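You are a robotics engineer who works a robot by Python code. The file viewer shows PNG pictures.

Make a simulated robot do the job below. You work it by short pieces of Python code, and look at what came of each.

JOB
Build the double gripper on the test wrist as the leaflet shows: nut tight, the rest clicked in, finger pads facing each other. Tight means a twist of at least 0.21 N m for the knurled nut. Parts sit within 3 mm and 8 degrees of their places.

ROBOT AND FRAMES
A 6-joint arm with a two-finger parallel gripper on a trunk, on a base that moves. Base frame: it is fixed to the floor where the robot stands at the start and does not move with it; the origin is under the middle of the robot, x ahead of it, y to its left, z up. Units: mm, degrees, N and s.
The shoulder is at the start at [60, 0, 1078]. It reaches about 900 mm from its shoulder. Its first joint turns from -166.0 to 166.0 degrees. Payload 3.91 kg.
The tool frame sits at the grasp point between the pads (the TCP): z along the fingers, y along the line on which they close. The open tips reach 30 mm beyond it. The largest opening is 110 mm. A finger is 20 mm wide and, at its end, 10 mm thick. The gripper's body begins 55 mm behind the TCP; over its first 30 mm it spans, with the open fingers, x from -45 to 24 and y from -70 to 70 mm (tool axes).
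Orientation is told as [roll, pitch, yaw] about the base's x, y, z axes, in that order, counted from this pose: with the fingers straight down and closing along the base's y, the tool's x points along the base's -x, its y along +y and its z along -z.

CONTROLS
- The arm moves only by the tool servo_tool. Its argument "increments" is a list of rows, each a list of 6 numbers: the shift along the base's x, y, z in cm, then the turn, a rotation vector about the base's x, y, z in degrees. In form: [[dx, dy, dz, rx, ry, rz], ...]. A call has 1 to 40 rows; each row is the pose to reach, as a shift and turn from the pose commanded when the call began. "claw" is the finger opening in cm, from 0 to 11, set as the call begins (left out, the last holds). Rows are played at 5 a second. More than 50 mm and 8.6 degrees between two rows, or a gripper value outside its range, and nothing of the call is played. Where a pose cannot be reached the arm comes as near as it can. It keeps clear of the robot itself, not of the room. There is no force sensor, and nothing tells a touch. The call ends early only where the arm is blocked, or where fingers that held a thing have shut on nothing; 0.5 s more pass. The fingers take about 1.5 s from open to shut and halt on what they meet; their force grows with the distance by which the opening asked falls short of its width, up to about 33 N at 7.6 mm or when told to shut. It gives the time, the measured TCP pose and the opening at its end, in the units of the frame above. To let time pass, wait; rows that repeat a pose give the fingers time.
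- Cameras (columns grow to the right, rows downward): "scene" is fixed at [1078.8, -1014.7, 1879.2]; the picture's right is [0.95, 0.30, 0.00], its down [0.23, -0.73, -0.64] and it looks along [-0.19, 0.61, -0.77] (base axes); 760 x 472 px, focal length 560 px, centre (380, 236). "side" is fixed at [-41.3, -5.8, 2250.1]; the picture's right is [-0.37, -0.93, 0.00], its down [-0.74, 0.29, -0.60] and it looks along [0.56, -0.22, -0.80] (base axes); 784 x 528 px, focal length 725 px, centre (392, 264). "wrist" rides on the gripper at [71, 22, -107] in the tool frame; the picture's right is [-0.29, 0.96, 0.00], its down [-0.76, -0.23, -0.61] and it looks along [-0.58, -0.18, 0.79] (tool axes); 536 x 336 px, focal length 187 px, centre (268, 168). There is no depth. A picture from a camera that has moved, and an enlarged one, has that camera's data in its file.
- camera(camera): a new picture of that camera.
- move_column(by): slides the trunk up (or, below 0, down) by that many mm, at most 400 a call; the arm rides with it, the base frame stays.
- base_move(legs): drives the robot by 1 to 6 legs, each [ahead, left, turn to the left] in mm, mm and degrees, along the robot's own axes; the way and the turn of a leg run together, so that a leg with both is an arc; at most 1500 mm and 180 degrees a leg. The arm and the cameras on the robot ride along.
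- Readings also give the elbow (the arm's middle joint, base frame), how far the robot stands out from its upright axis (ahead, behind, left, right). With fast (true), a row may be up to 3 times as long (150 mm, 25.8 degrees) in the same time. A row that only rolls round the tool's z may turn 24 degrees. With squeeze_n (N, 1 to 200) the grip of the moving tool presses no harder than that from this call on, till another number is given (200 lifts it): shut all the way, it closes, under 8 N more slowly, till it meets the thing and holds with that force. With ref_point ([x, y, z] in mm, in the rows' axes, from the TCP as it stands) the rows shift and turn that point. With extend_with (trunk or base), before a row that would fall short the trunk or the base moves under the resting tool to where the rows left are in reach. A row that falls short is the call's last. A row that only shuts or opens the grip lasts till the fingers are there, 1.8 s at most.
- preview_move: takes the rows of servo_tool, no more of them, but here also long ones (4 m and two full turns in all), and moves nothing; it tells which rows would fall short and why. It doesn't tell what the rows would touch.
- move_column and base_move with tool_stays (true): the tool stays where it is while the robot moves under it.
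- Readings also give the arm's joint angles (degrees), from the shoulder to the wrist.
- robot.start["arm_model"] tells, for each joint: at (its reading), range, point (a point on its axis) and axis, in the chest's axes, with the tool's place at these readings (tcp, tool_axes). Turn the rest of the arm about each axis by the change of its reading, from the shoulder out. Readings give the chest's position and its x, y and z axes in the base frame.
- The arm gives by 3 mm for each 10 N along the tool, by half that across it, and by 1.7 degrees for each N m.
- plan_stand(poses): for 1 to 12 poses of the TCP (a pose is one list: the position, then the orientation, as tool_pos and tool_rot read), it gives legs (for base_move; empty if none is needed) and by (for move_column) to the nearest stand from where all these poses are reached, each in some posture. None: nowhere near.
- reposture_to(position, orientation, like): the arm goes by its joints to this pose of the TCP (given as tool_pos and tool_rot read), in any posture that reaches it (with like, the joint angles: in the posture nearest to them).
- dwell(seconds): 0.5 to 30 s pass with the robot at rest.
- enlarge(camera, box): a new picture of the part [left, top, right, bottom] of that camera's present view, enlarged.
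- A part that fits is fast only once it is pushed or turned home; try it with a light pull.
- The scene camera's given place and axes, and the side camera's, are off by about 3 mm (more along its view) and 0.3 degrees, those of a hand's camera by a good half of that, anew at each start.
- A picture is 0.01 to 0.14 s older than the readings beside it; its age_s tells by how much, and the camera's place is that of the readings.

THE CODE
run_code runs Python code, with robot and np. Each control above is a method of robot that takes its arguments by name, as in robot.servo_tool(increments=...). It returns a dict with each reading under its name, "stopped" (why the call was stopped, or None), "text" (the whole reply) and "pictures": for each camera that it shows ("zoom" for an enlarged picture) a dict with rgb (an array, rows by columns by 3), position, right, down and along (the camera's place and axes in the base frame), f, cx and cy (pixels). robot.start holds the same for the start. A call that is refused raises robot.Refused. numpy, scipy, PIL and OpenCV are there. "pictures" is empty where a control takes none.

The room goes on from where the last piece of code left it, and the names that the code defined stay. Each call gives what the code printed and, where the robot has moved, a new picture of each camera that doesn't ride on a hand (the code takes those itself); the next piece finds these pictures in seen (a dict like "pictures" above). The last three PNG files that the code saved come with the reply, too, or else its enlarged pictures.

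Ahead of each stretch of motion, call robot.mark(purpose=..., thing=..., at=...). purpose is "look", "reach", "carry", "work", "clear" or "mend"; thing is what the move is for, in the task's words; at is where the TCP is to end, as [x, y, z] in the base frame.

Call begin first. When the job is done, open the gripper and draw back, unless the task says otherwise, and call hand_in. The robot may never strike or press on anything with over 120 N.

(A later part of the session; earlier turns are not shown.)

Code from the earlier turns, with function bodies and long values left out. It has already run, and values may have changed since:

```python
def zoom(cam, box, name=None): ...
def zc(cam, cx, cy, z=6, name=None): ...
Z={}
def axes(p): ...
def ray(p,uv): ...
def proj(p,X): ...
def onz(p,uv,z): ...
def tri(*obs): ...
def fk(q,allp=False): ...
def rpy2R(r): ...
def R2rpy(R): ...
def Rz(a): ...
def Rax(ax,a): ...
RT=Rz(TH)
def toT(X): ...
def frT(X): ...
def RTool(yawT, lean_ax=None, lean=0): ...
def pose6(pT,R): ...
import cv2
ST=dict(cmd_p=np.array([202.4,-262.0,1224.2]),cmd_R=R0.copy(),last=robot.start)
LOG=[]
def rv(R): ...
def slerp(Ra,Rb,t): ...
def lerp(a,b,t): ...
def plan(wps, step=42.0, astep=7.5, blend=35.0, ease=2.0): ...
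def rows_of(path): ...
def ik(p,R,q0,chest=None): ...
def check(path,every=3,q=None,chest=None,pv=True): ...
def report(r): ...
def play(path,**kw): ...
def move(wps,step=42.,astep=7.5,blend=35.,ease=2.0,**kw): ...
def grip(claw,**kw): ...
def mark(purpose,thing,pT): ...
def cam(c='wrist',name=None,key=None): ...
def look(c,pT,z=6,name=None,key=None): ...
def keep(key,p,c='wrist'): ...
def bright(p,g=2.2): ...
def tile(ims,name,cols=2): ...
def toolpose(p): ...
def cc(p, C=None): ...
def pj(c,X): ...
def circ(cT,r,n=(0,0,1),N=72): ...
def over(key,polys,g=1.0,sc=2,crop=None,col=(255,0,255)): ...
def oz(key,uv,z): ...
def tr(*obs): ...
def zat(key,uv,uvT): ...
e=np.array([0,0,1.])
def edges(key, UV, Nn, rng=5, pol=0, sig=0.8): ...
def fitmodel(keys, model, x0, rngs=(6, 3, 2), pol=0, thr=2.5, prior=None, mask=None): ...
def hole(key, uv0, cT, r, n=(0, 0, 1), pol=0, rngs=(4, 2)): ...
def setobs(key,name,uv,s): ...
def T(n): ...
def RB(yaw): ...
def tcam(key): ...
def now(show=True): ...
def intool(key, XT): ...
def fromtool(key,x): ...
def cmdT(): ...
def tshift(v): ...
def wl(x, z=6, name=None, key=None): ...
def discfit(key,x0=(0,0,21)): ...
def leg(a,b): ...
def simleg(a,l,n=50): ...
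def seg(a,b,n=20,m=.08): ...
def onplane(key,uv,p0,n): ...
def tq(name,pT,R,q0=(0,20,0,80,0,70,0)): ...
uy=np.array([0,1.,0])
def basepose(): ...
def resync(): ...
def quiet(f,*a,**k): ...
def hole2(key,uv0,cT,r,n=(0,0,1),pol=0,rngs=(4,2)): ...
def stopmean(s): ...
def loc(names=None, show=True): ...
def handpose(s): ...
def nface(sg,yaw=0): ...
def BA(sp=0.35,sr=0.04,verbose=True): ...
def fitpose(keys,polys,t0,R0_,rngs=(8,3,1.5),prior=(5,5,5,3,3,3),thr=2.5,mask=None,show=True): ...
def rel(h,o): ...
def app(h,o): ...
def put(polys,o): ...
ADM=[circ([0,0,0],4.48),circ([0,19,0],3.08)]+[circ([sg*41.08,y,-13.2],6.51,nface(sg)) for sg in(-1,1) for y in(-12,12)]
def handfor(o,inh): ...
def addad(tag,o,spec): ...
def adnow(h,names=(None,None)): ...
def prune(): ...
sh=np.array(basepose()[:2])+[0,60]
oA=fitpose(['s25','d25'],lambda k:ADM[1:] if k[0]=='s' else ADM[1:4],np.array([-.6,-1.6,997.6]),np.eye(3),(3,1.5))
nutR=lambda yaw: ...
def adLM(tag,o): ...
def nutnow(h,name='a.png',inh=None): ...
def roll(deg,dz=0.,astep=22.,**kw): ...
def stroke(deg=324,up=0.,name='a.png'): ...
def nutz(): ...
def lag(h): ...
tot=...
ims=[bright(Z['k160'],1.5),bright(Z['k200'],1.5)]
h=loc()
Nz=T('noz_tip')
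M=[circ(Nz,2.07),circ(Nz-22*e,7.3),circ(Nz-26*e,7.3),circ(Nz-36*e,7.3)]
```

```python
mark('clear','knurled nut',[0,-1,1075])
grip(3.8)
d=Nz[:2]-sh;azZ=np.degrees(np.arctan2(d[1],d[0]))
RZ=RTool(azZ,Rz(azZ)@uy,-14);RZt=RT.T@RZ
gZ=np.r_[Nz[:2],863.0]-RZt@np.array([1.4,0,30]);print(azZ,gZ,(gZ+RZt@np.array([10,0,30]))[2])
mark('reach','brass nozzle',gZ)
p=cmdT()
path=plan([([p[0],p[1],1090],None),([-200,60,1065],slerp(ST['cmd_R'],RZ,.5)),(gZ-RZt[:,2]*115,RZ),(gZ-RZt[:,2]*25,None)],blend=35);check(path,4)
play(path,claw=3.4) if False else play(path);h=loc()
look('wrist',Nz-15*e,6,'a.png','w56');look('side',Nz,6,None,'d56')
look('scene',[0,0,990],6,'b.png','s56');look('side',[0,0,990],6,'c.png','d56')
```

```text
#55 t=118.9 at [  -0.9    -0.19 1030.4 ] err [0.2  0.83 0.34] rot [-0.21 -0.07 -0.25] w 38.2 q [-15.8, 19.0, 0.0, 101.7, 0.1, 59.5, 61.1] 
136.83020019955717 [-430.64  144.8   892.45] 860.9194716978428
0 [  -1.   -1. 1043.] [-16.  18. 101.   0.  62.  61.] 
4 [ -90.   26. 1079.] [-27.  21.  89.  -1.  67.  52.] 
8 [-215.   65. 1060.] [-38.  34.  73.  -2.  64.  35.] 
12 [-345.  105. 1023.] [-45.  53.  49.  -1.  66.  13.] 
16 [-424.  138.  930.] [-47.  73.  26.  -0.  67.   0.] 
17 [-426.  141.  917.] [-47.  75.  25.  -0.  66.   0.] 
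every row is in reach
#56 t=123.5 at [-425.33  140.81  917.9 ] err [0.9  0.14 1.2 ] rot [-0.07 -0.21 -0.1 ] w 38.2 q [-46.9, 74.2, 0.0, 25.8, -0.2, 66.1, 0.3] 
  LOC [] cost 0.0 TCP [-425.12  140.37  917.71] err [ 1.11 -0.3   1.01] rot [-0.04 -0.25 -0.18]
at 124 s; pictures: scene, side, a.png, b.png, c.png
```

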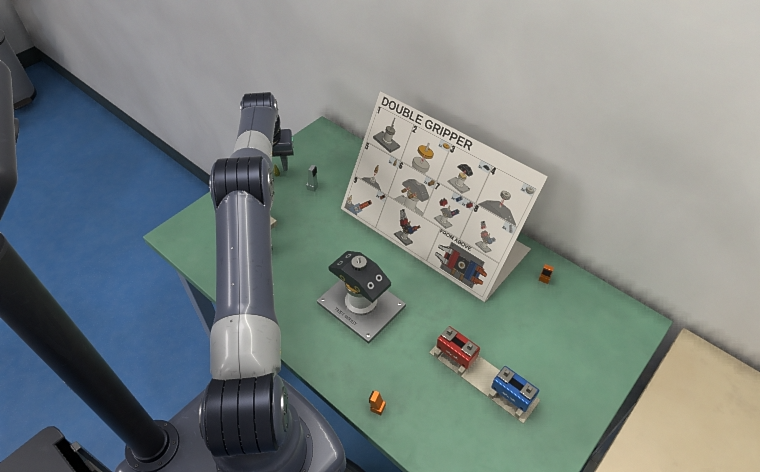

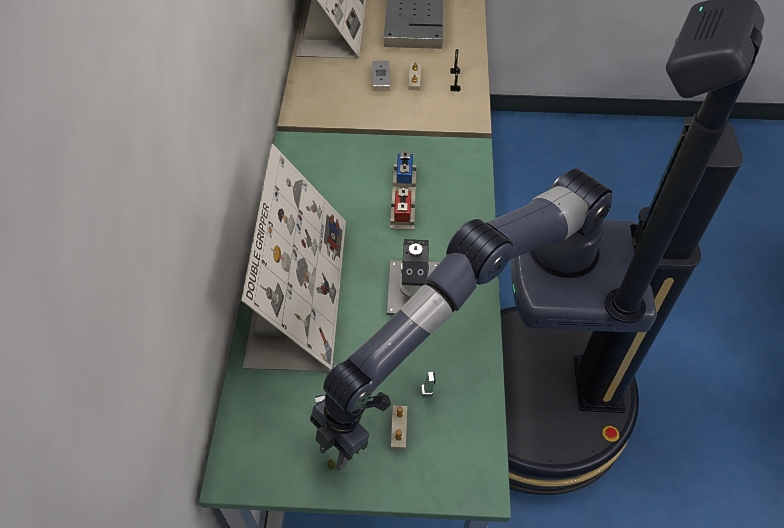

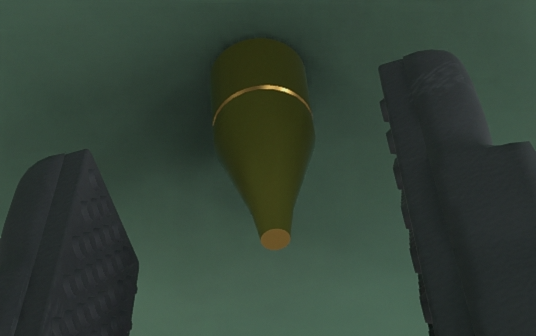

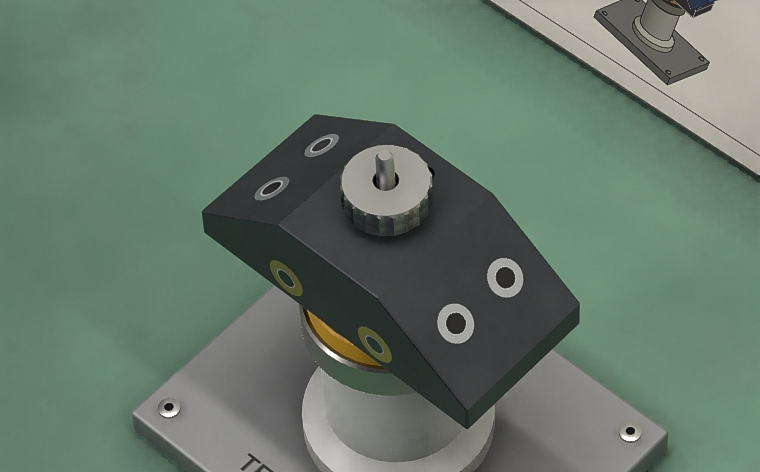

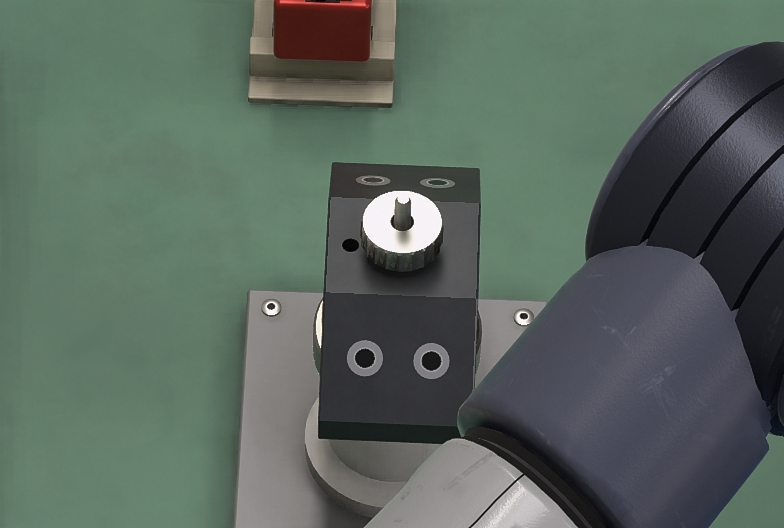

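```python
import time
oA2=fitpose(['s56','d56'],ADM[2:],oA[0],oA[1],(3,1.5));print(oA2[0],rv(oA2[1]))
setobs('w56','noz_tip',hole('w56',(275.5,239),Nz,2.07,e,0,(3,1.5)),.4)
for k in('s56','d56'):
    for n in 'ABCD':
        x,er,m=hole2(k,None,T('screw'+n),1.5,pol=1,rngs=(2.5,1.5))
        if m>=76 and er<.1 and abs(x[2]-1.5)<.15: setobs(k,'screw'+n,tuple(x[:2]),.4)
addad('A1',oA2,{'s56':['rb','rf','lb','lf'],'d56':['p','lb','lf','rb','rf']})
for k in('k0','k120','k160','k200','k211'): setobs(k,'stud_top',hole(k,None,T('stud_top'),2.05,e,0,(3,1.2)),.7)
prune();t0=time.time();BA(sr=.06,verbose=['stud_top','noz_tip','A1p','A1rb','A1rf','A1lb','A1lf','screwA','screwB','screwC','screwD']);print(time.time()-t0)
Nz=T('noz_tip')
def arc(c,r,a0,a1,N=30):
    t=np.radians(np.linspace(a0,a1,N));return np.array(c,float)+r*np.c_[np.cos(t),np.sin(t),0*t]
v=toT(cc(Z['w56'])['position'])-Nz;av=np.degrees(np.arctan2(v[1],v[0]))
M=[circ(Nz,2.07),arc(Nz-24*e,7.5,av-80,av+80),arc(Nz-36*e,7,av-80,av+80)]
tile([over('w56',M,1.8,3,(180,20,350,270))],'a.png',1)
```

```text
fit [ 0.   -0.02 -0.04  0.05 -0.03 -0.02] res 0.01 590
[ -0.6   -1.55 997.64] [-0.03  0.03 -0.12]
  hole w56 [275.58 239.4    2.02] res 0.02 73
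  hole k0 [267.11 242.18   2.02] res 0.11 73
  hole k120 [266.84 244.35   2.03] res 0.19 65
  hole k160 [267.48 246.32   2.02] res 0.06 72
  hole k200 [268.06 248.48   2.02] res 0.20 72
  hole k211 [269.33 252.97   2.03] res 0.15 73
cost 133.87390698631089 dof 381
scene [-1.28  2.64  0.99 -0.12 -0.12  0.25] +- [0.54 0.79 0.64 0.04 0.03 0.02]
side [-1.27  1.54  0.33 -0.01 -0.03 -0.1 ] +- [0.89 0.95 0.77 0.03 0.03 0.02]
wrist [ 0.45  0.4   0.76 -0.12 -0.04  0.13] +- [0.08 0.2  0.28 0.02 0.02 0.03]
pad [ 9.76  0.88 29.97] +- [0.1  0.11 0.28]
stop rms [0.34 0.26 0.31 0.03 0.03 0.04]
A1lb [-41.81  10.43 984.94] +- [0.09 0.09 0.32]
A1lf [-41.88 -13.55 984.92] +- [0.09 0.09 0.32]
A1p [ -0.68  17.3  998.09] +- [0.09 0.08 0.32]
A1rb [ 40.37  10.21 984.97] +- [0.1  0.09 0.31]
A1rf [ 40.32 -13.76 984.96] +- [0.1  0.09 0.32]
noz_tip [-435.23  148.75  895.83] +- [0.21 0.21 0.43]
screwA [-65.6  -51.12 872.97] +- [0.11 0.1  0.34]
screwB [ 64.22  48.93 872.97] +- [0.12 0.11 0.34]
screwC [ 64.37 -51.   872.95] +- [0.12 0.11 0.34]
screwD [-65.7   48.84 872.97] +- [0.1  0.1  0.34]
stud_top [  -0.65   -1.11 1026.11] +- [0.09 0.09 0.32]
1.2832245826721191
at 124 s; pictures: a.png
```

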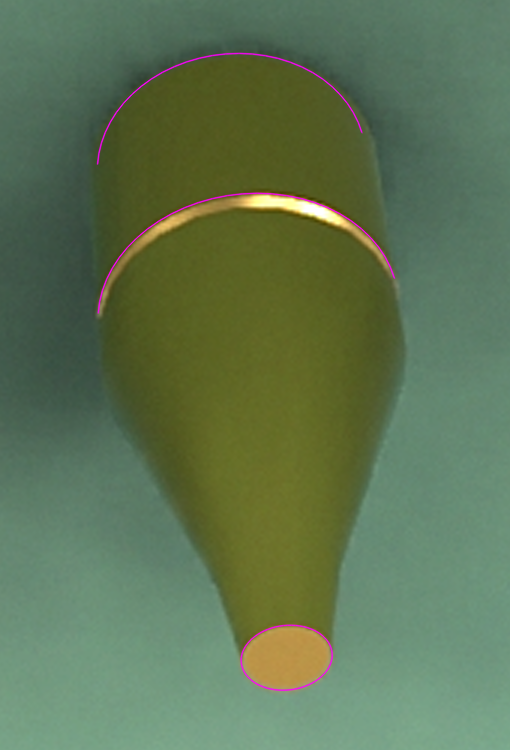

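```python
x=fitmodel(['w56'],lambda x,k:[arc(Nz+x[0]*e,x[1],av-65,av+65),arc(Nz+x[2]*e,x[3],av-65,av+65),arc(Nz+x[4]*e,x[5],av-65,av+65)],[-24,7.5,-23.8,6.9,-36,7],(2,1.5),thr=1.5,prior=np.ones(6)*.3)[0];print(x)
ZM=[circ([0,0,0],2.03),arc(x[0]*e,x[1],av-60,av+60),arc(x[2]*e,x[3],av-60,av+60),arc(x[4]*e,x[5],av-60,av+60)]
h=handpose(56);err=h[0]-cmdT()
gZ=np.r_[Nz[:2],863.8]-RZt@np.array([1.4,0,30])
move([(gZ-err*.7,None)],step=12,claw=2.5);h=loc()
wl([0,0,15],6,None,'w57');o=fitpose(['w57'],ZM[:1],Nz,np.eye(3),(10,4,2),prior=(1,1,.3,.01,.01,.01));r_=rel(h,o);print(r_[0],'foot',r_[0]-27*r_[1][:,2])
f_=r_[0]-27*r_[1][:,2]
if abs(f_[0])<2 and abs(f_[1])<1.3:
    grip(0,squeeze_n=18);h=loc();wl([0,0,15],6,None,'w58')
    mark('carry','brass nozzle',[4,-5,1045])
    move([(cmdT()+15*e-8*RZt[:,2],None)],step=20);h=loc()
    wl([0,0,15],6,None,'w59');o=app(h,(r_[0]*[1,0,1],r_[1]));o=fitpose(['w59'],ZM[:1],o[0],o[1],(10,4,2),prior=(1,1,.3,.01,.01,.01));o=fitpose(['w59'],ZM,o[0],o[1],(3,2,1.5),prior=(.3,.3,.3,3,3,.01),thr=1.5);ZH=rel(h,o);print(ZH[0],rv(o[1]))
    tile([bright(Z['w57'],1.8),bright(Z['w58'],1.8),over('w59',put(ZM,o),1.8,1)],'a.png',3)
```

```text
[-23.78   7.54 -23.06   7.42 -35.26   7.42]
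#57 t=124.8 at [-430.72  145.74  892.3 ] err [ 1.13  0.69 -0.43] rot [ 0.28  0.01 -0.13] w 25.2 q [-46.9, 77.7, 0.0, 23.1, -0.3, 65.1, 0.3] 
  LOC [] cost 0.0 TCP [-430.85  145.04  891.91] err [ 1.01  0.   -0.82] rot [ 0.24 -0.03 -0.19]
  fit [-0.69  0.07 -0.64 -0.    0.    0.  ] res 0.09 79
[-6.9   0.73 -1.65] foot [-0.31  0.82 24.53]
#58 t=126.0 at [-430.1   145.57  892.3 ] err [ 1.75  0.53 -0.43] rot [-0.14 -0.01 -0.16] w 14.1 q [-46.8, 77.8, 0.0, 22.9, 0.1, 65.3, 0.1] 
  LOC [] cost 0.0 TCP [-429.56  145.59  892.1 ] err [ 2.29  0.55 -0.63] rot [-0.09  0.   -0.15]
#59 t=126.9 at [-428.7  143.9  915.2] err [ 1.75  0.19 -0.29] rot [-0.21 -0.08 -0.16] w 14.1 q [-46.8, 75.7, 0.0, 23.2, 0.1, 67.1, 0.1] 
  LOC [] cost 0.0 TCP [-428.81  143.72  914.96] err [ 1.64 -0.   -0.53] rot [-0.2  -0.03 -0.19]
  fit [-0.03  0.2  -0.04 -0.   -0.    0.  ] res 0.04 79
  fit [-0.02  0.03 -0.03  0.12 -0.04 -0.  ] res 0.03 163
[-7.07 -0.13 -1.54] [-0.31 -0.03 -0.01]
at 127 s; pictures: scene, side, a.png
```

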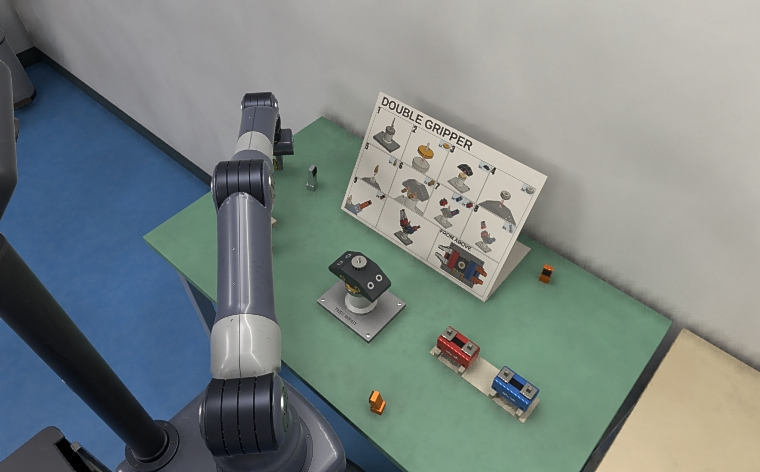

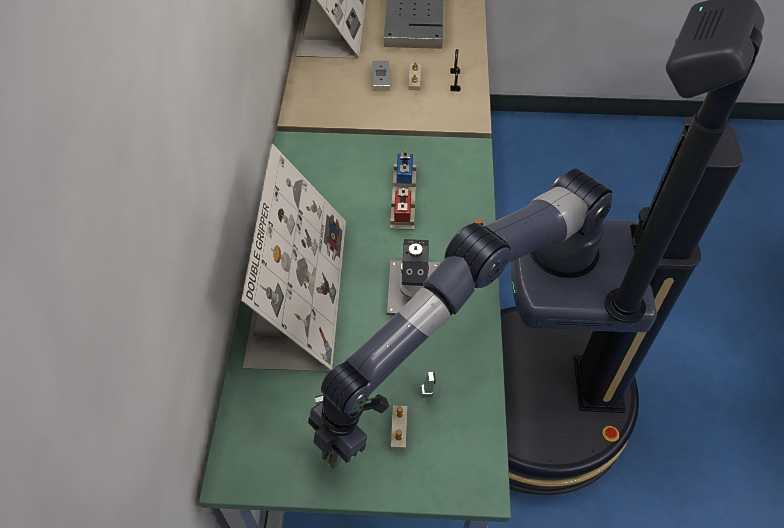

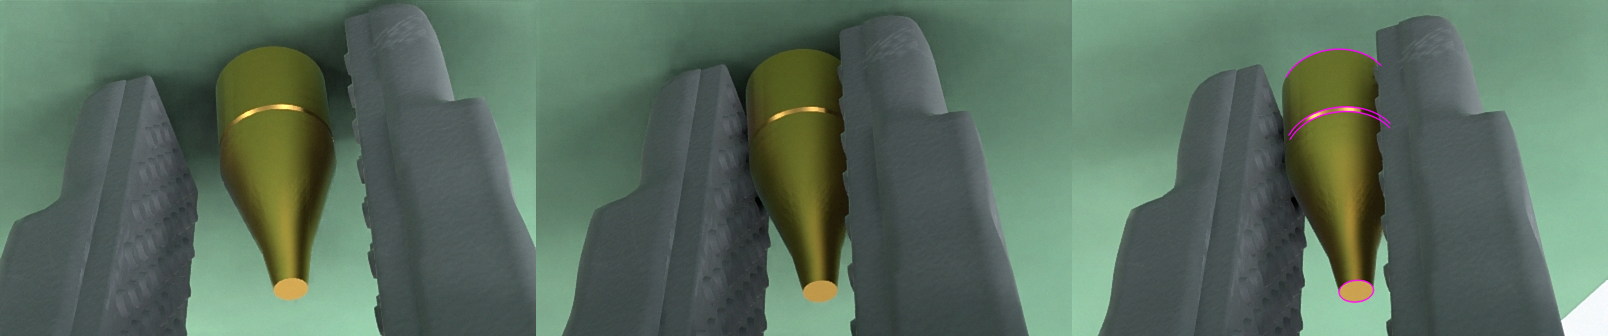

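```python
SU=T('stud_top');B0=np.array([.6,0,-.8])
t,R=handfor((SU+[0,0,36+3.5],np.eye(3)),ZH);t=t-B0;p=cmdT()
path=plan([(p-RZt[:,2]*100,None),([-120,35,1090],RT@R),(t+28*e,None),(t,None)],blend=35,step=36,ease=3);check(path,6)
play(path);h=loc()
def noznow(h,name='a.png'):
    k='wZ%d'%(len(LOG)-1);wl([0,0,18],5.5,None,k);o=app(h,ZH);o=fitpose([k],ZM[:1],o[0],o[1],(8,4,2),prior=(1,1,.3,.01,.01,.01),show=False);o=fitpose([k],ZM,o[0],o[1],(3,2,1.5),prior=(.3,.3,.3,3,3,.01),thr=1.5)
    print('  in hand',rel(h,o)[0],'axis',np.degrees(o[1][:2,2]),'foot-stud',o[0]-36*o[1][:,2]-SU)
    look('side',[0,0,1030],6,None,'dN');look('scene',[0,0,1030],6,None,'sN')
    tile([over(k,put(ZM,o),1.5,1),over('dN',put(ZM[:1],o),1.4,2,(260,180,528,348)),over('sN',put(ZM[:1],o),1.4,2,(246,152,514,320))],name,3);return o
o=noznow(h)
```

```text
0 [-429.  142.  924.] [-47.  74.  24.  -0.  67.   0.] 
6 [-321.   98. 1037.] [-43.  47.  58.   1.  62.  -4.] 
12 [-126.   37. 1087.] [-28.  19.  91.   5.  56. -21.] 
18 [   3.   -6. 1063.] [-11.   9. 108.  10.  52. -42.] 
every row is in reach
#60 t=131.8 at [   3.22   -6.45 1065.  ] err [-0.16 -0.78  1.8 ] rot [-0.25 -0.01  0.03] w 14.1 q [-10.8, 9.4, 0.0, 107.4, 10.4, 52.3, -41.4] 
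  LOC ['screwA', 'screwB', 'A1rb', 'A1rf', 'A1lf'] cost 4.5 TCP [   3.29   -6.45 1064.37] err [-0.08 -0.79  1.17] rot [-0.28  0.   -0.02]
  fit [ 0.   -0.   -0.   -0.    0.01 -0.  ] res 0.02 160
  in hand [-7.1  -0.13 -1.49] axis [0.02 0.28] foot-stud [-0.72 -0.93  5.42]
at 132 s; pictures: scene, side, a.png
```

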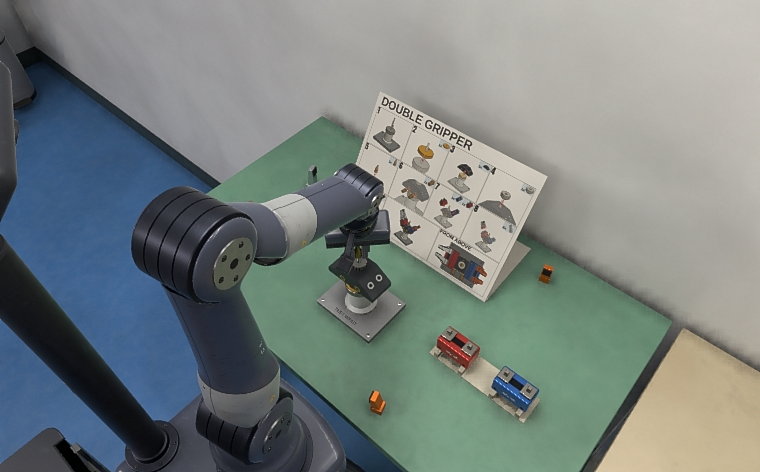

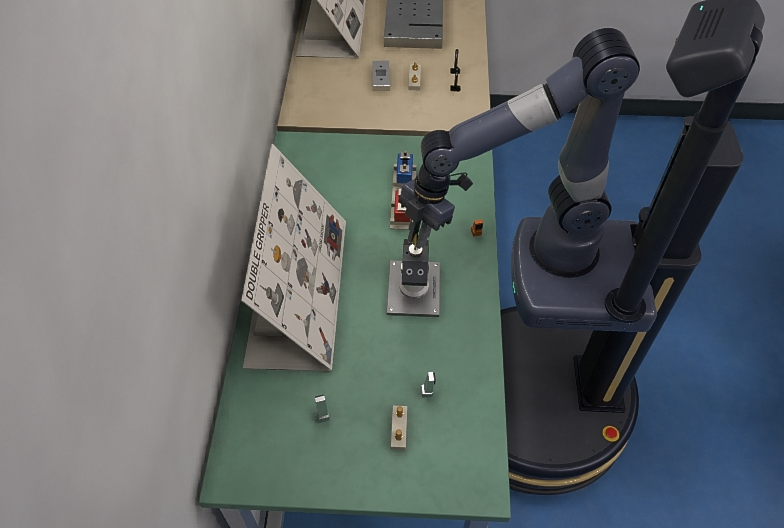

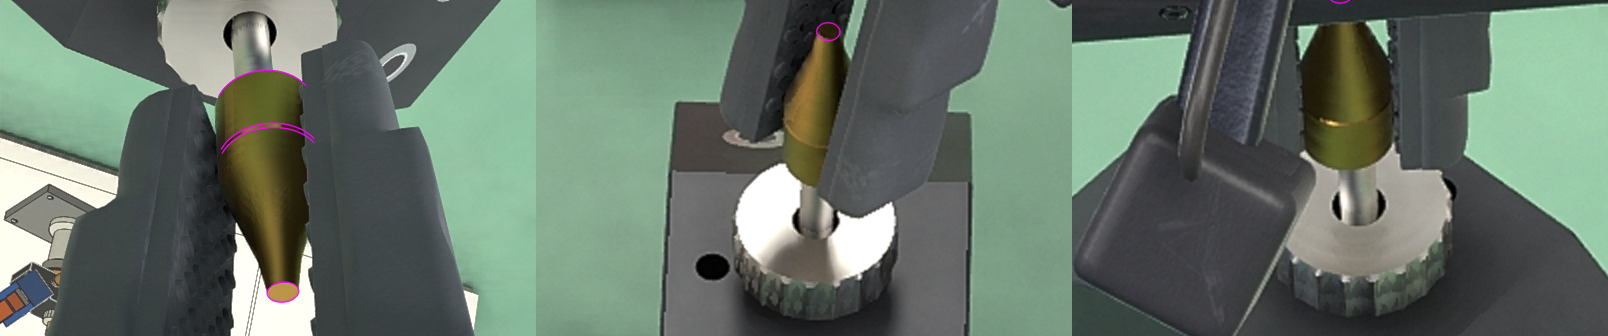

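```python
d=o[0]-36*o[1][:,2]-SU
move([(cmdT()-d+1.8*e,None)],step=4);h=loc();o=noznow(h,'a.png');d=o[0]-36*o[1][:,2]-SU
if np.linalg.norm(d[:2])<.8:
    p=cmdT()-[d[0]*.7,d[1]*.7,0]
    move([(p-.5*e,None),(p-(d[2]+8)*e,None)],step=3,blend=.3);h=loc();o=noznow(h,'b.png')
```

```text
#61 t=132.6 at [   3.45   -4.26 1060.  ] err [-0.65  0.47  0.42] rot [-0.25 -0.01  0.03] w 14.1 q [-10.7, 10.1, 0.0, 107.6, 10.6, 51.5, -41.8] 
  LOC ['screwA', 'screwB', 'A1rb', 'A1rf', 'A1lf'] cost 2.5 TCP [   3.63   -4.82 1059.31] err [-0.47 -0.09 -0.27] rot [-0.3   0.02  0.03]
  fit [ 0.   -0.    0.   -0.    0.03 -0.  ] res 0.04 162
  in hand [-7.09 -0.13 -1.5 ] axis [0.05 0.3 ] foot-stud [-0.4   0.67  0.36]
#62 t=133.9 at [   4.12   -4.29 1053.  ] err [-0.26  0.91  1.78] rot [-0.33  0.19 -0.02] w 14.1 q [-10.5, 10.8, 0.0, 108.3, 11.0, 50.2, -42.4] 
  LOC ['screwA', 'screwB', 'A1rb', 'A1rf', 'A1lf'] cost 3.3 TCP [   4.07   -5.31 1052.64] err [-0.31 -0.1   1.42] rot [-0.33  0.18  0.01]
  fit [-0.01  0.01 -0.01  0.01  0.1  -0.  ] res 0.23 161
  in hand [-7.06 -0.13 -1.5 ] axis [0.27 0.32] foot-stud [-0.07  0.16 -6.31]
at 134 s; pictures: scene, side, a.png, b.png
```

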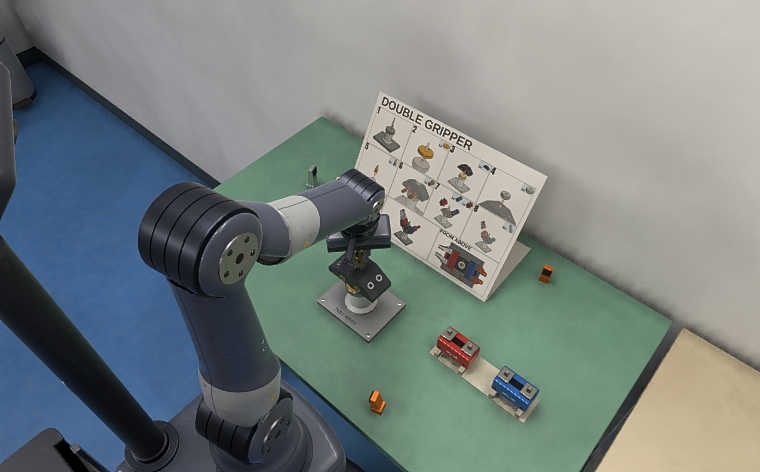

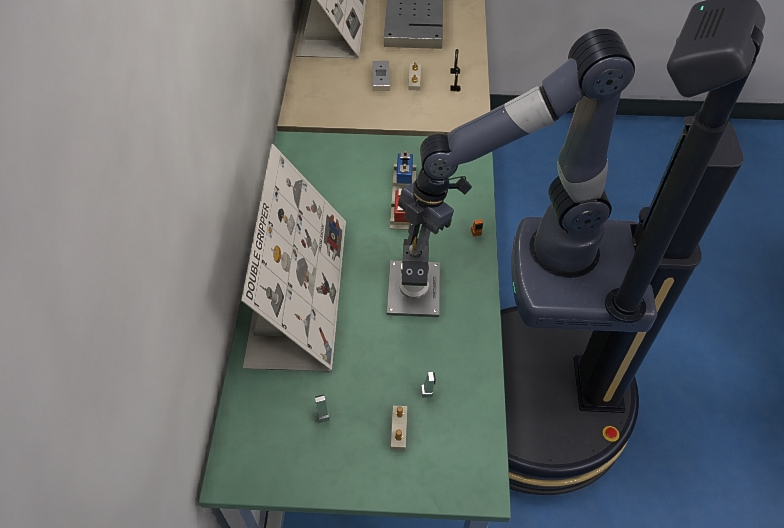

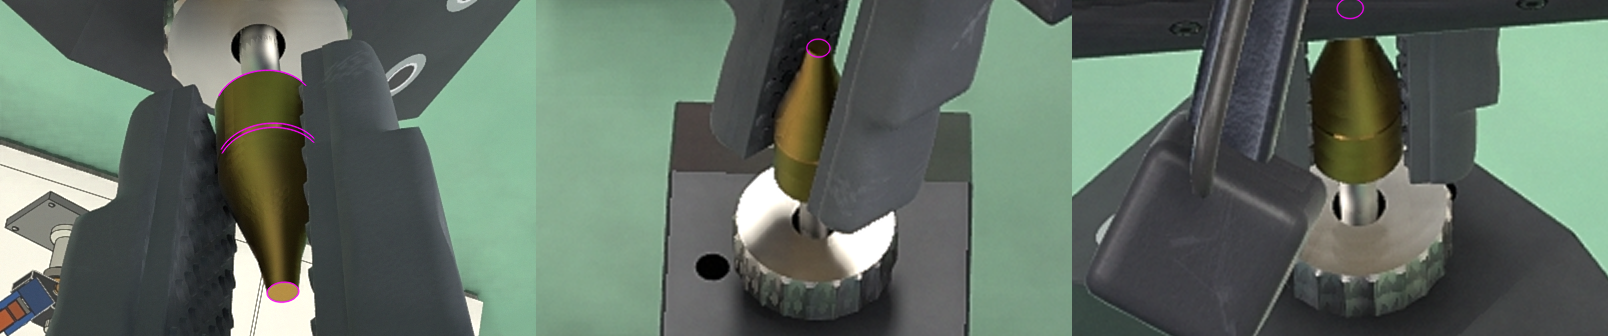

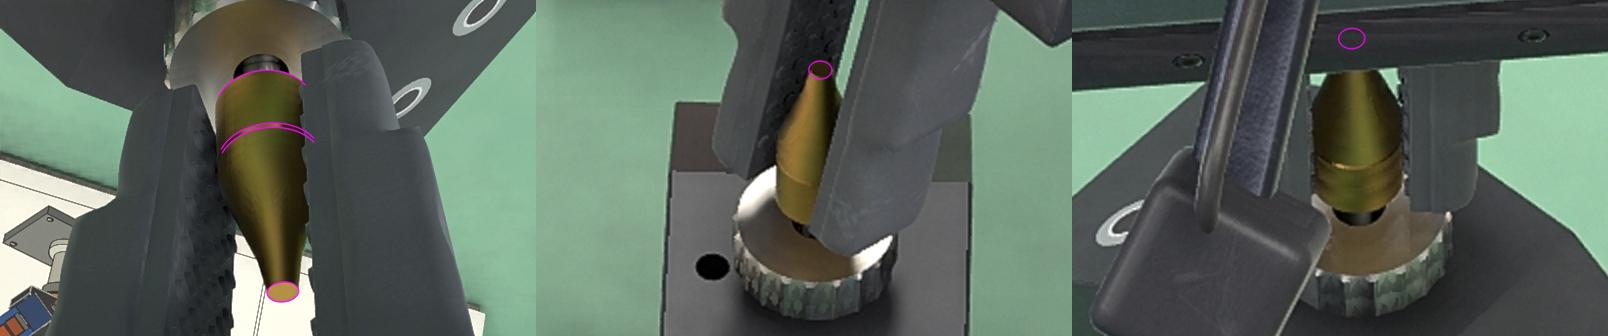

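```python
mark('work','brass nozzle',cmdT()-6*e)
move([(cmdT()-7*e,None)],step=2.5);h=loc();o=noznow(h,'a.png')
```

```text
#63 t=135.0 at [   3.37   -6.05 1046.7 ] err [-1.01 -0.85  2.48] rot [-0.19  0.2  -0.04] w 14.3 q [-10.5, 11.3, 0.0, 108.8, 11.3, 49.1, -42.7] 
  LOC ['screwA', 'screwB', 'A1rb', 'A1rf', 'A1lf'] cost 4.2 TCP [   4.02   -5.44 1047.55] err [-0.37 -0.23  3.33] rot [-0.18  0.23 -0.06]
  fit [-0.12 -0.01  0.26 -0.45 -1.79 -0.  ] res 0.58 87
  in hand [-3.28  1.02 -8.43] axis [-1.56  0.63] foot-stud [ 4.16 -4.66 -5.57]
at 135 s; pictures: scene, side, a.png
```

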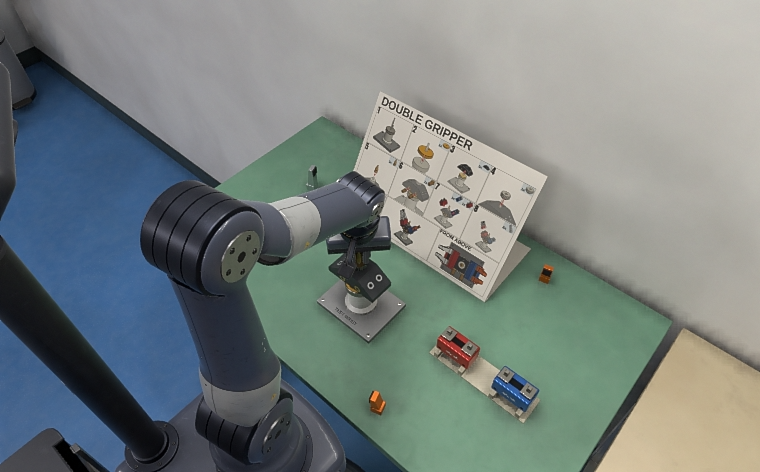

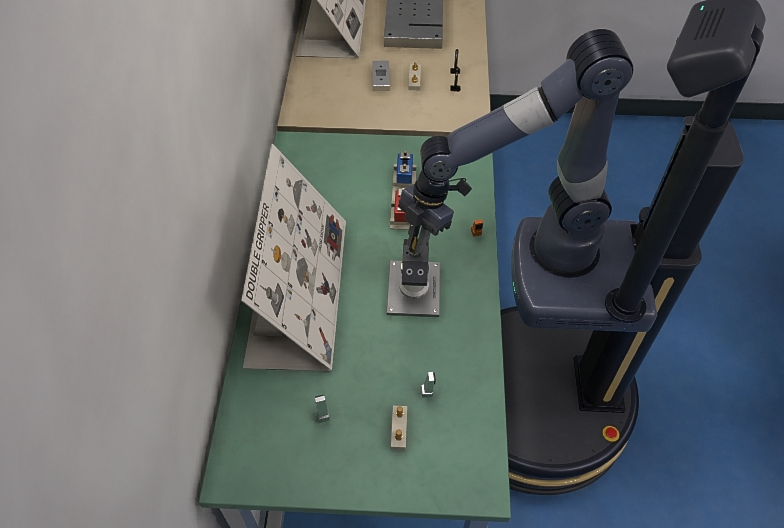

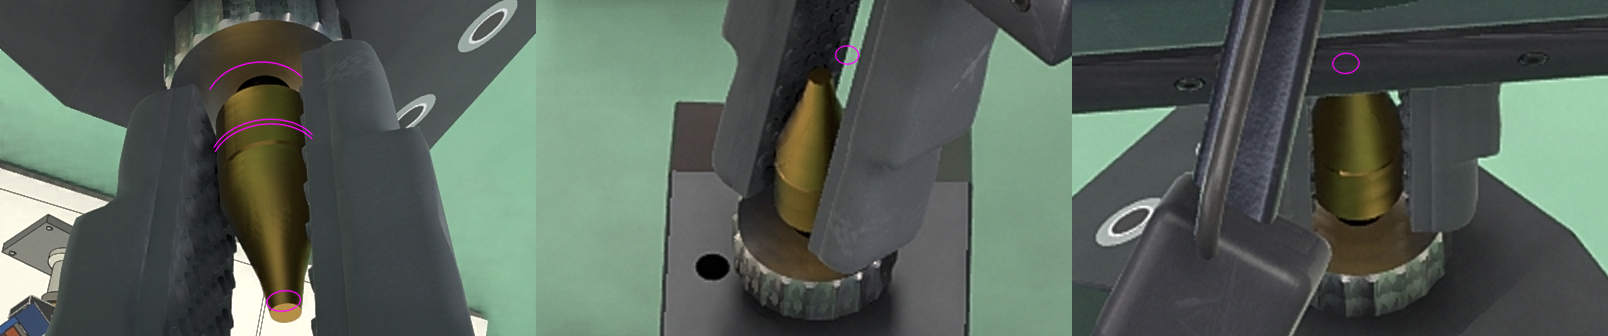

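```python
def nozz(name=None):
    k='wZ%d'%(len(LOG)-1);wl([0,0,14],5,None,k);o=fitpose([k],ZM[:1],SU+28*e,np.eye(3),(10,4,2),prior=(.05,.05,3,.01,.01,.01));print('  foot-stud',o[0]-36*e-SU)
    return over(k,put(ZM,o),1.5,1)
i1=nozz()
p9=zc('scene',349,199,6);p7=zc('scene',409,223,6);p8=zc('side',322,330,6)
up=lambda p,c:cv2.resize(p['rgb'][c[1]:c[3],c[0]:c[2]],None,fx=4,fy=4,interpolation=cv2.INTER_CUBIC)
tile([up(p9,(320,180,440,300)),up(p7,(320,180,440,300))],'b.png')
move([(cmdT()+5.6*e,None)],step=3);h=loc();i2=nozz();tile([i1,i2],'a.png')
```

```text
fit [ 0.11  0.01  0.19 -0.   -0.    0.  ] res 0.20 79
  foot-stud [ 0.11  0.01 -7.81]
#64 t=135.9 at [   3.33   -5.96 1046.8 ] err [-1.05 -0.75 -3.02] rot [-0.32  0.05  0.06] w 14.1 q [-10.6, 11.1, 0.0, 108.8, 10.9, 49.3, -42.4] 
  LOC ['screwA', 'screwB', 'A1rb', 'A1rf', 'A1lf'] cost 7.7 TCP [   3.96   -5.39 1047.56] err [-0.42 -0.18 -2.26] rot [-0.32  0.07  0.  ]
  fit [ 0.09  0.01  0.25 -0.   -0.    0.  ] res 0.20 79
  foot-stud [ 0.09  0.01 -7.75]
at 136 s; pictures: scene, side, b.png, a.png
```

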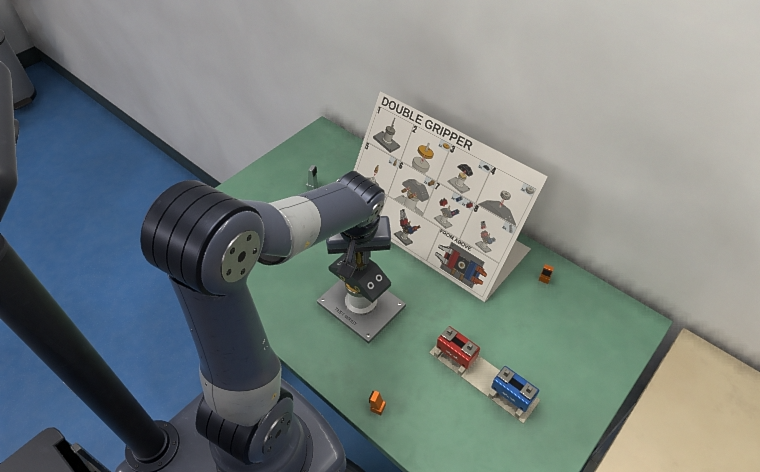

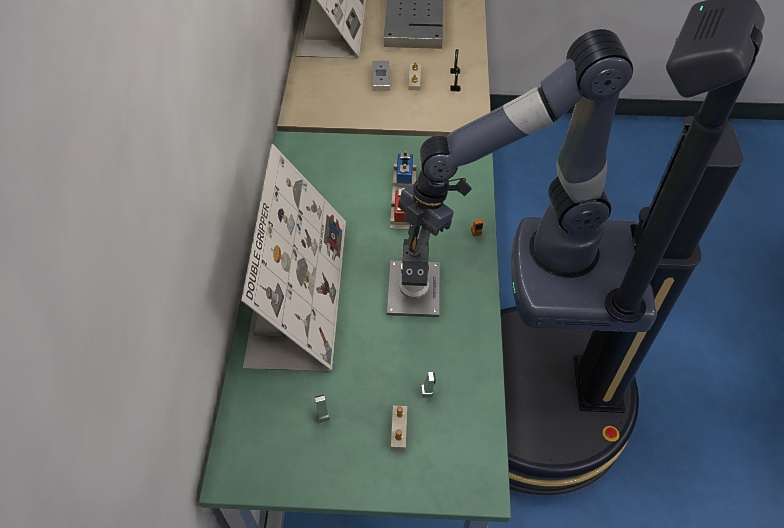

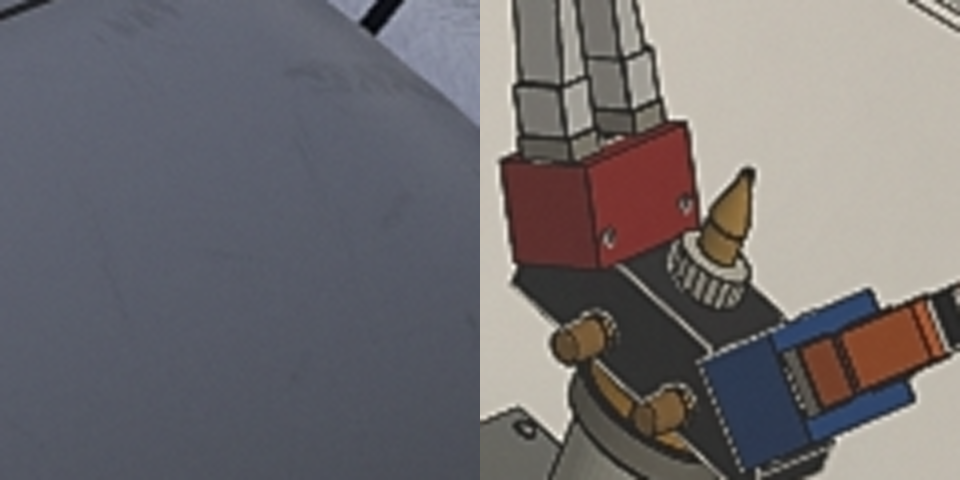

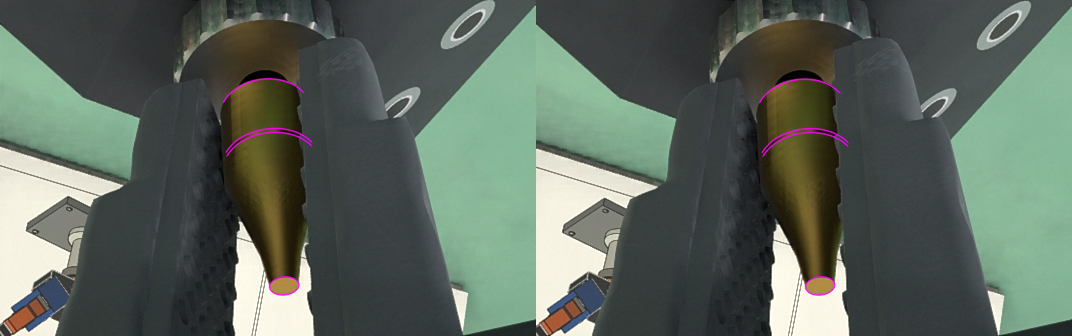

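```python
LC={k:tr(('s',a),('d',b))[0] for k,(a,b) in {'TL':((380,92.5),(240,298)),'TR':((547,176.5),(272,143.5)),'BL':((341,208),(331,369)),'BR':((485,301.5),(346,220))}.items()};print(LC)
lx=np.array([1.,0,0]);ly=(LC['BL']+LC['BR']-LC['TL']-LC['TR']);ly[0]=0;ly/=np.linalg.norm(ly);ln=np.cross(lx,ly)
def rect(key,uv,half=16,N=520):
    c=onplane(key,uv,LC['TL'],ln);g=np.linspace(-half,half,N);X=c+g[None,:,None]*lx+g[:,None,None]*ly
    U=pj(cc(Z[key]),frT(X)).astype(np.float32)-.5;return cv2.remap(Z[key]['rgb'],U[...,0],U[...,1],cv2.INTER_CUBIC)
keep('lf7',p7,'scene')
tile([rect('s_d',(620,385)),rect('lf7',(320+(722-480)/4,180+235/4))],'a.png')
```

```text
{'TL': array([-224.34,  320.51, 1124.51]), 'TR': array([ 191.87,  325.5 , 1124.93]), 'BL': array([-223.47,  169.52,  867.2 ]), 'BR': array([195.9 , 174.56, 868.54])}
at 136 s; pictures: a.png
```

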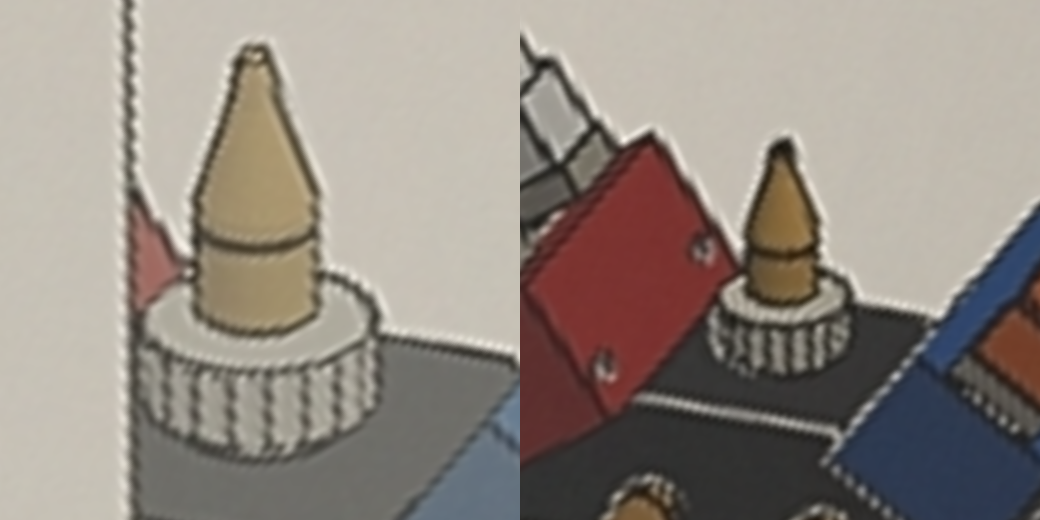

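```python
keep('lf4',zc('scene',503,203,6),'scene')
tile([rect('s2',(568,350),28,700),rect('lf4',(380,236),34,700)],'a.png')
tile([rect('lf7',(385,250),30,900),rect('s10',(185,185),30,900)],'b.png')
```

```text
at 136 s; pictures: a.png, b.png
```

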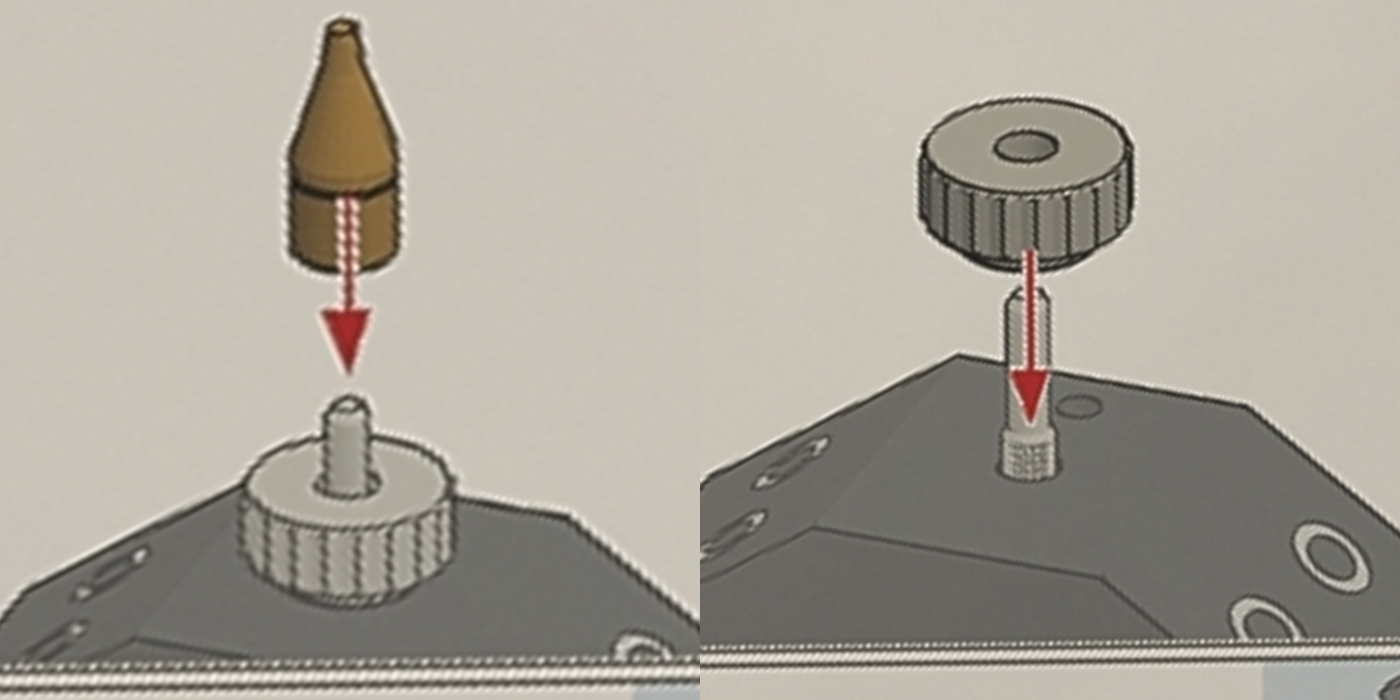

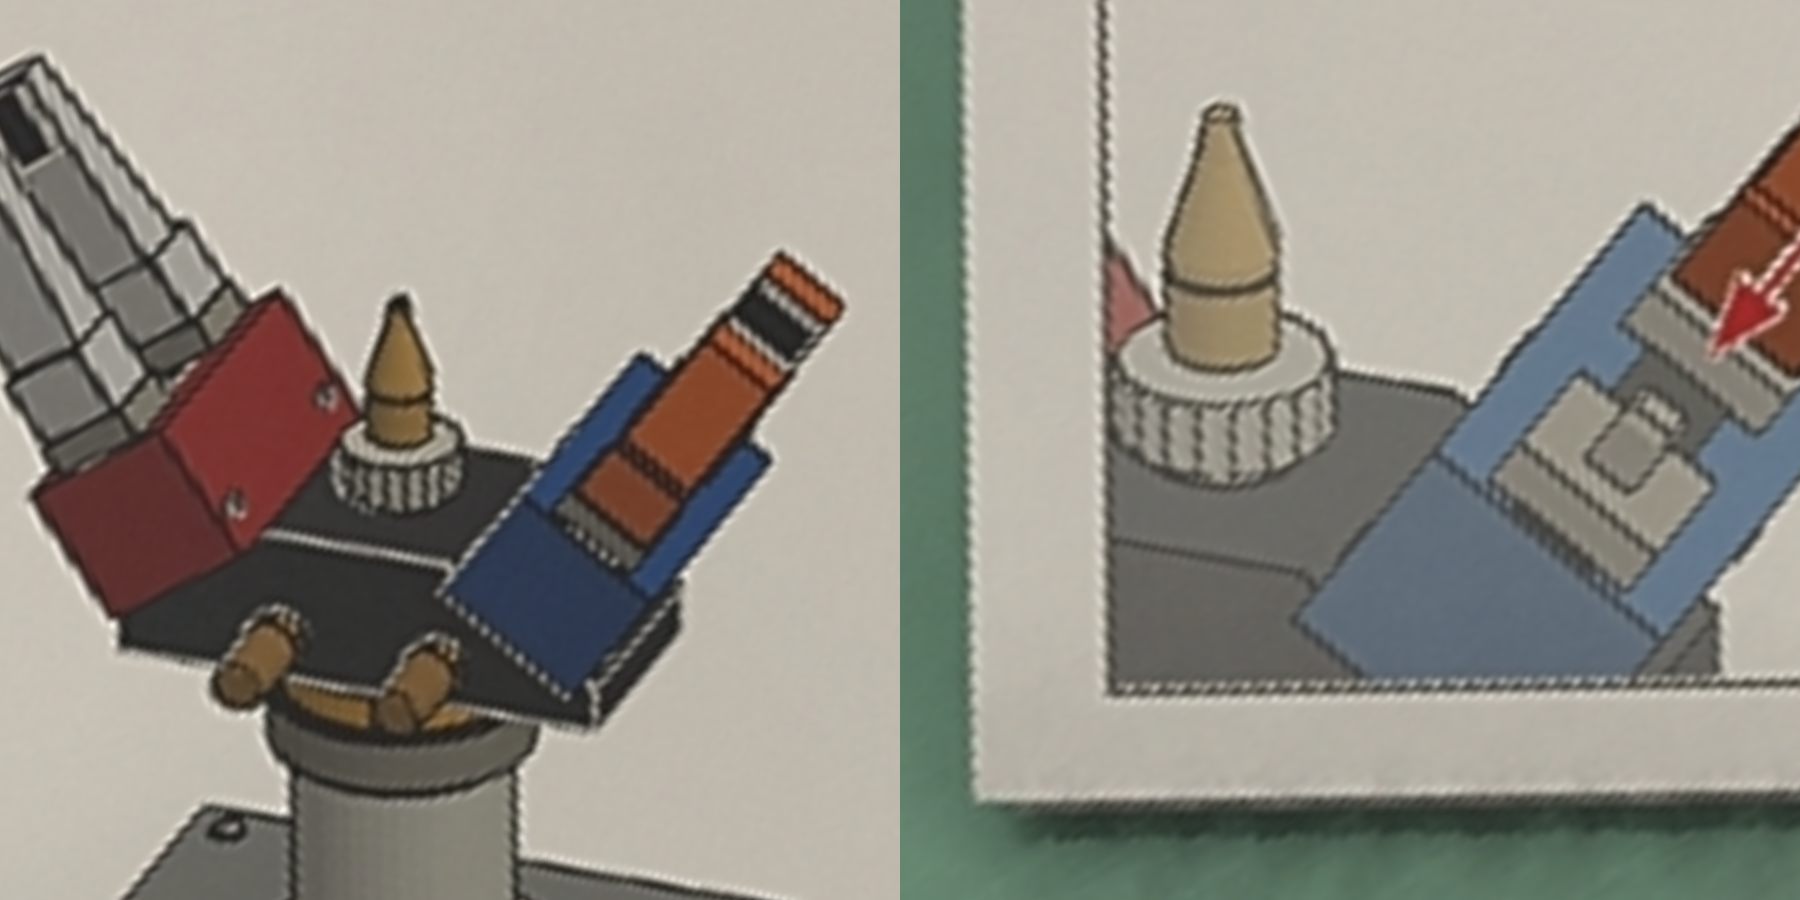

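```python
move([(cmdT()+2.7*e,None)],step=2,claw=2.0)
grip(0,squeeze_n=200);h=loc();i1=nozz()
move([(cmdT()-10*e,None)],step=2.5);h=loc();
def nozz(z0=28):
    k='wZ%d'%(len(LOG)-1);wl([0,0,14],5,None,k);o=fitpose([k],ZM[:1],SU+z0*e,np.eye(3),(12,6,3,2),prior=(.05,.05,3,.01,.01,.01));print('  foot-stud',o[0]-36*e-SU)
    return over(k,put(ZM,o),1.5,1)
i2=nozz(25.5);tile([i1,i2],'a.png')
```

```text
#65 t=137.1 at [   3.35   -4.53 1052.7 ] err [-1.04  0.68  0.18] rot [-0.32 -0.08  0.03] w 20.1 q [-10.6, 10.8, 0.0, 108.4, 10.7, 50.1, -42.2] 
#66 t=137.9 at [   4.93   -5.13 1052.4 ] err [ 0.55  0.07 -0.12] rot [-0.05  0.07  0.01] w 13.7 q [-10.5, 10.5, 0.0, 108.6, 10.9, 49.9, -42.4] 
  LOC ['screwA', 'screwB', 'A1rb', 'A1rf', 'A1lf'] cost 4.1 TCP [   4.28   -5.66 1052.64] err [-0.1  -0.45  0.12] rot [-0.06  0.15 -0.01]
  fit [ 0.25  0.    0.48 -0.   -0.   -0.  ] res 0.23 79
  foot-stud [ 0.25  0.   -7.52]
#67 t=139.1 at [   4.67   -5.03 1047.7 ] err [0.29 0.17 5.18] rot [0.02 0.28 0.03] w 13.7 q [-10.4, 11.2, 0.0, 109.1, 11.4, 48.7, -42.9] 
  LOC ['screwA', 'screwB', 'A1rb', 'A1rf', 'A1lf'] cost 7.3 TCP [   4.39   -5.78 1047.35] err [ 0.01 -0.57  4.83] rot [0.05 0.32 0.04]
  fit [ 0.17  0.   -2.44 -0.   -0.   -0.  ] res 0.24 79
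  foot-stud [  0.17   0.   -12.94]
at 139 s; pictures: scene, side, a.png
```

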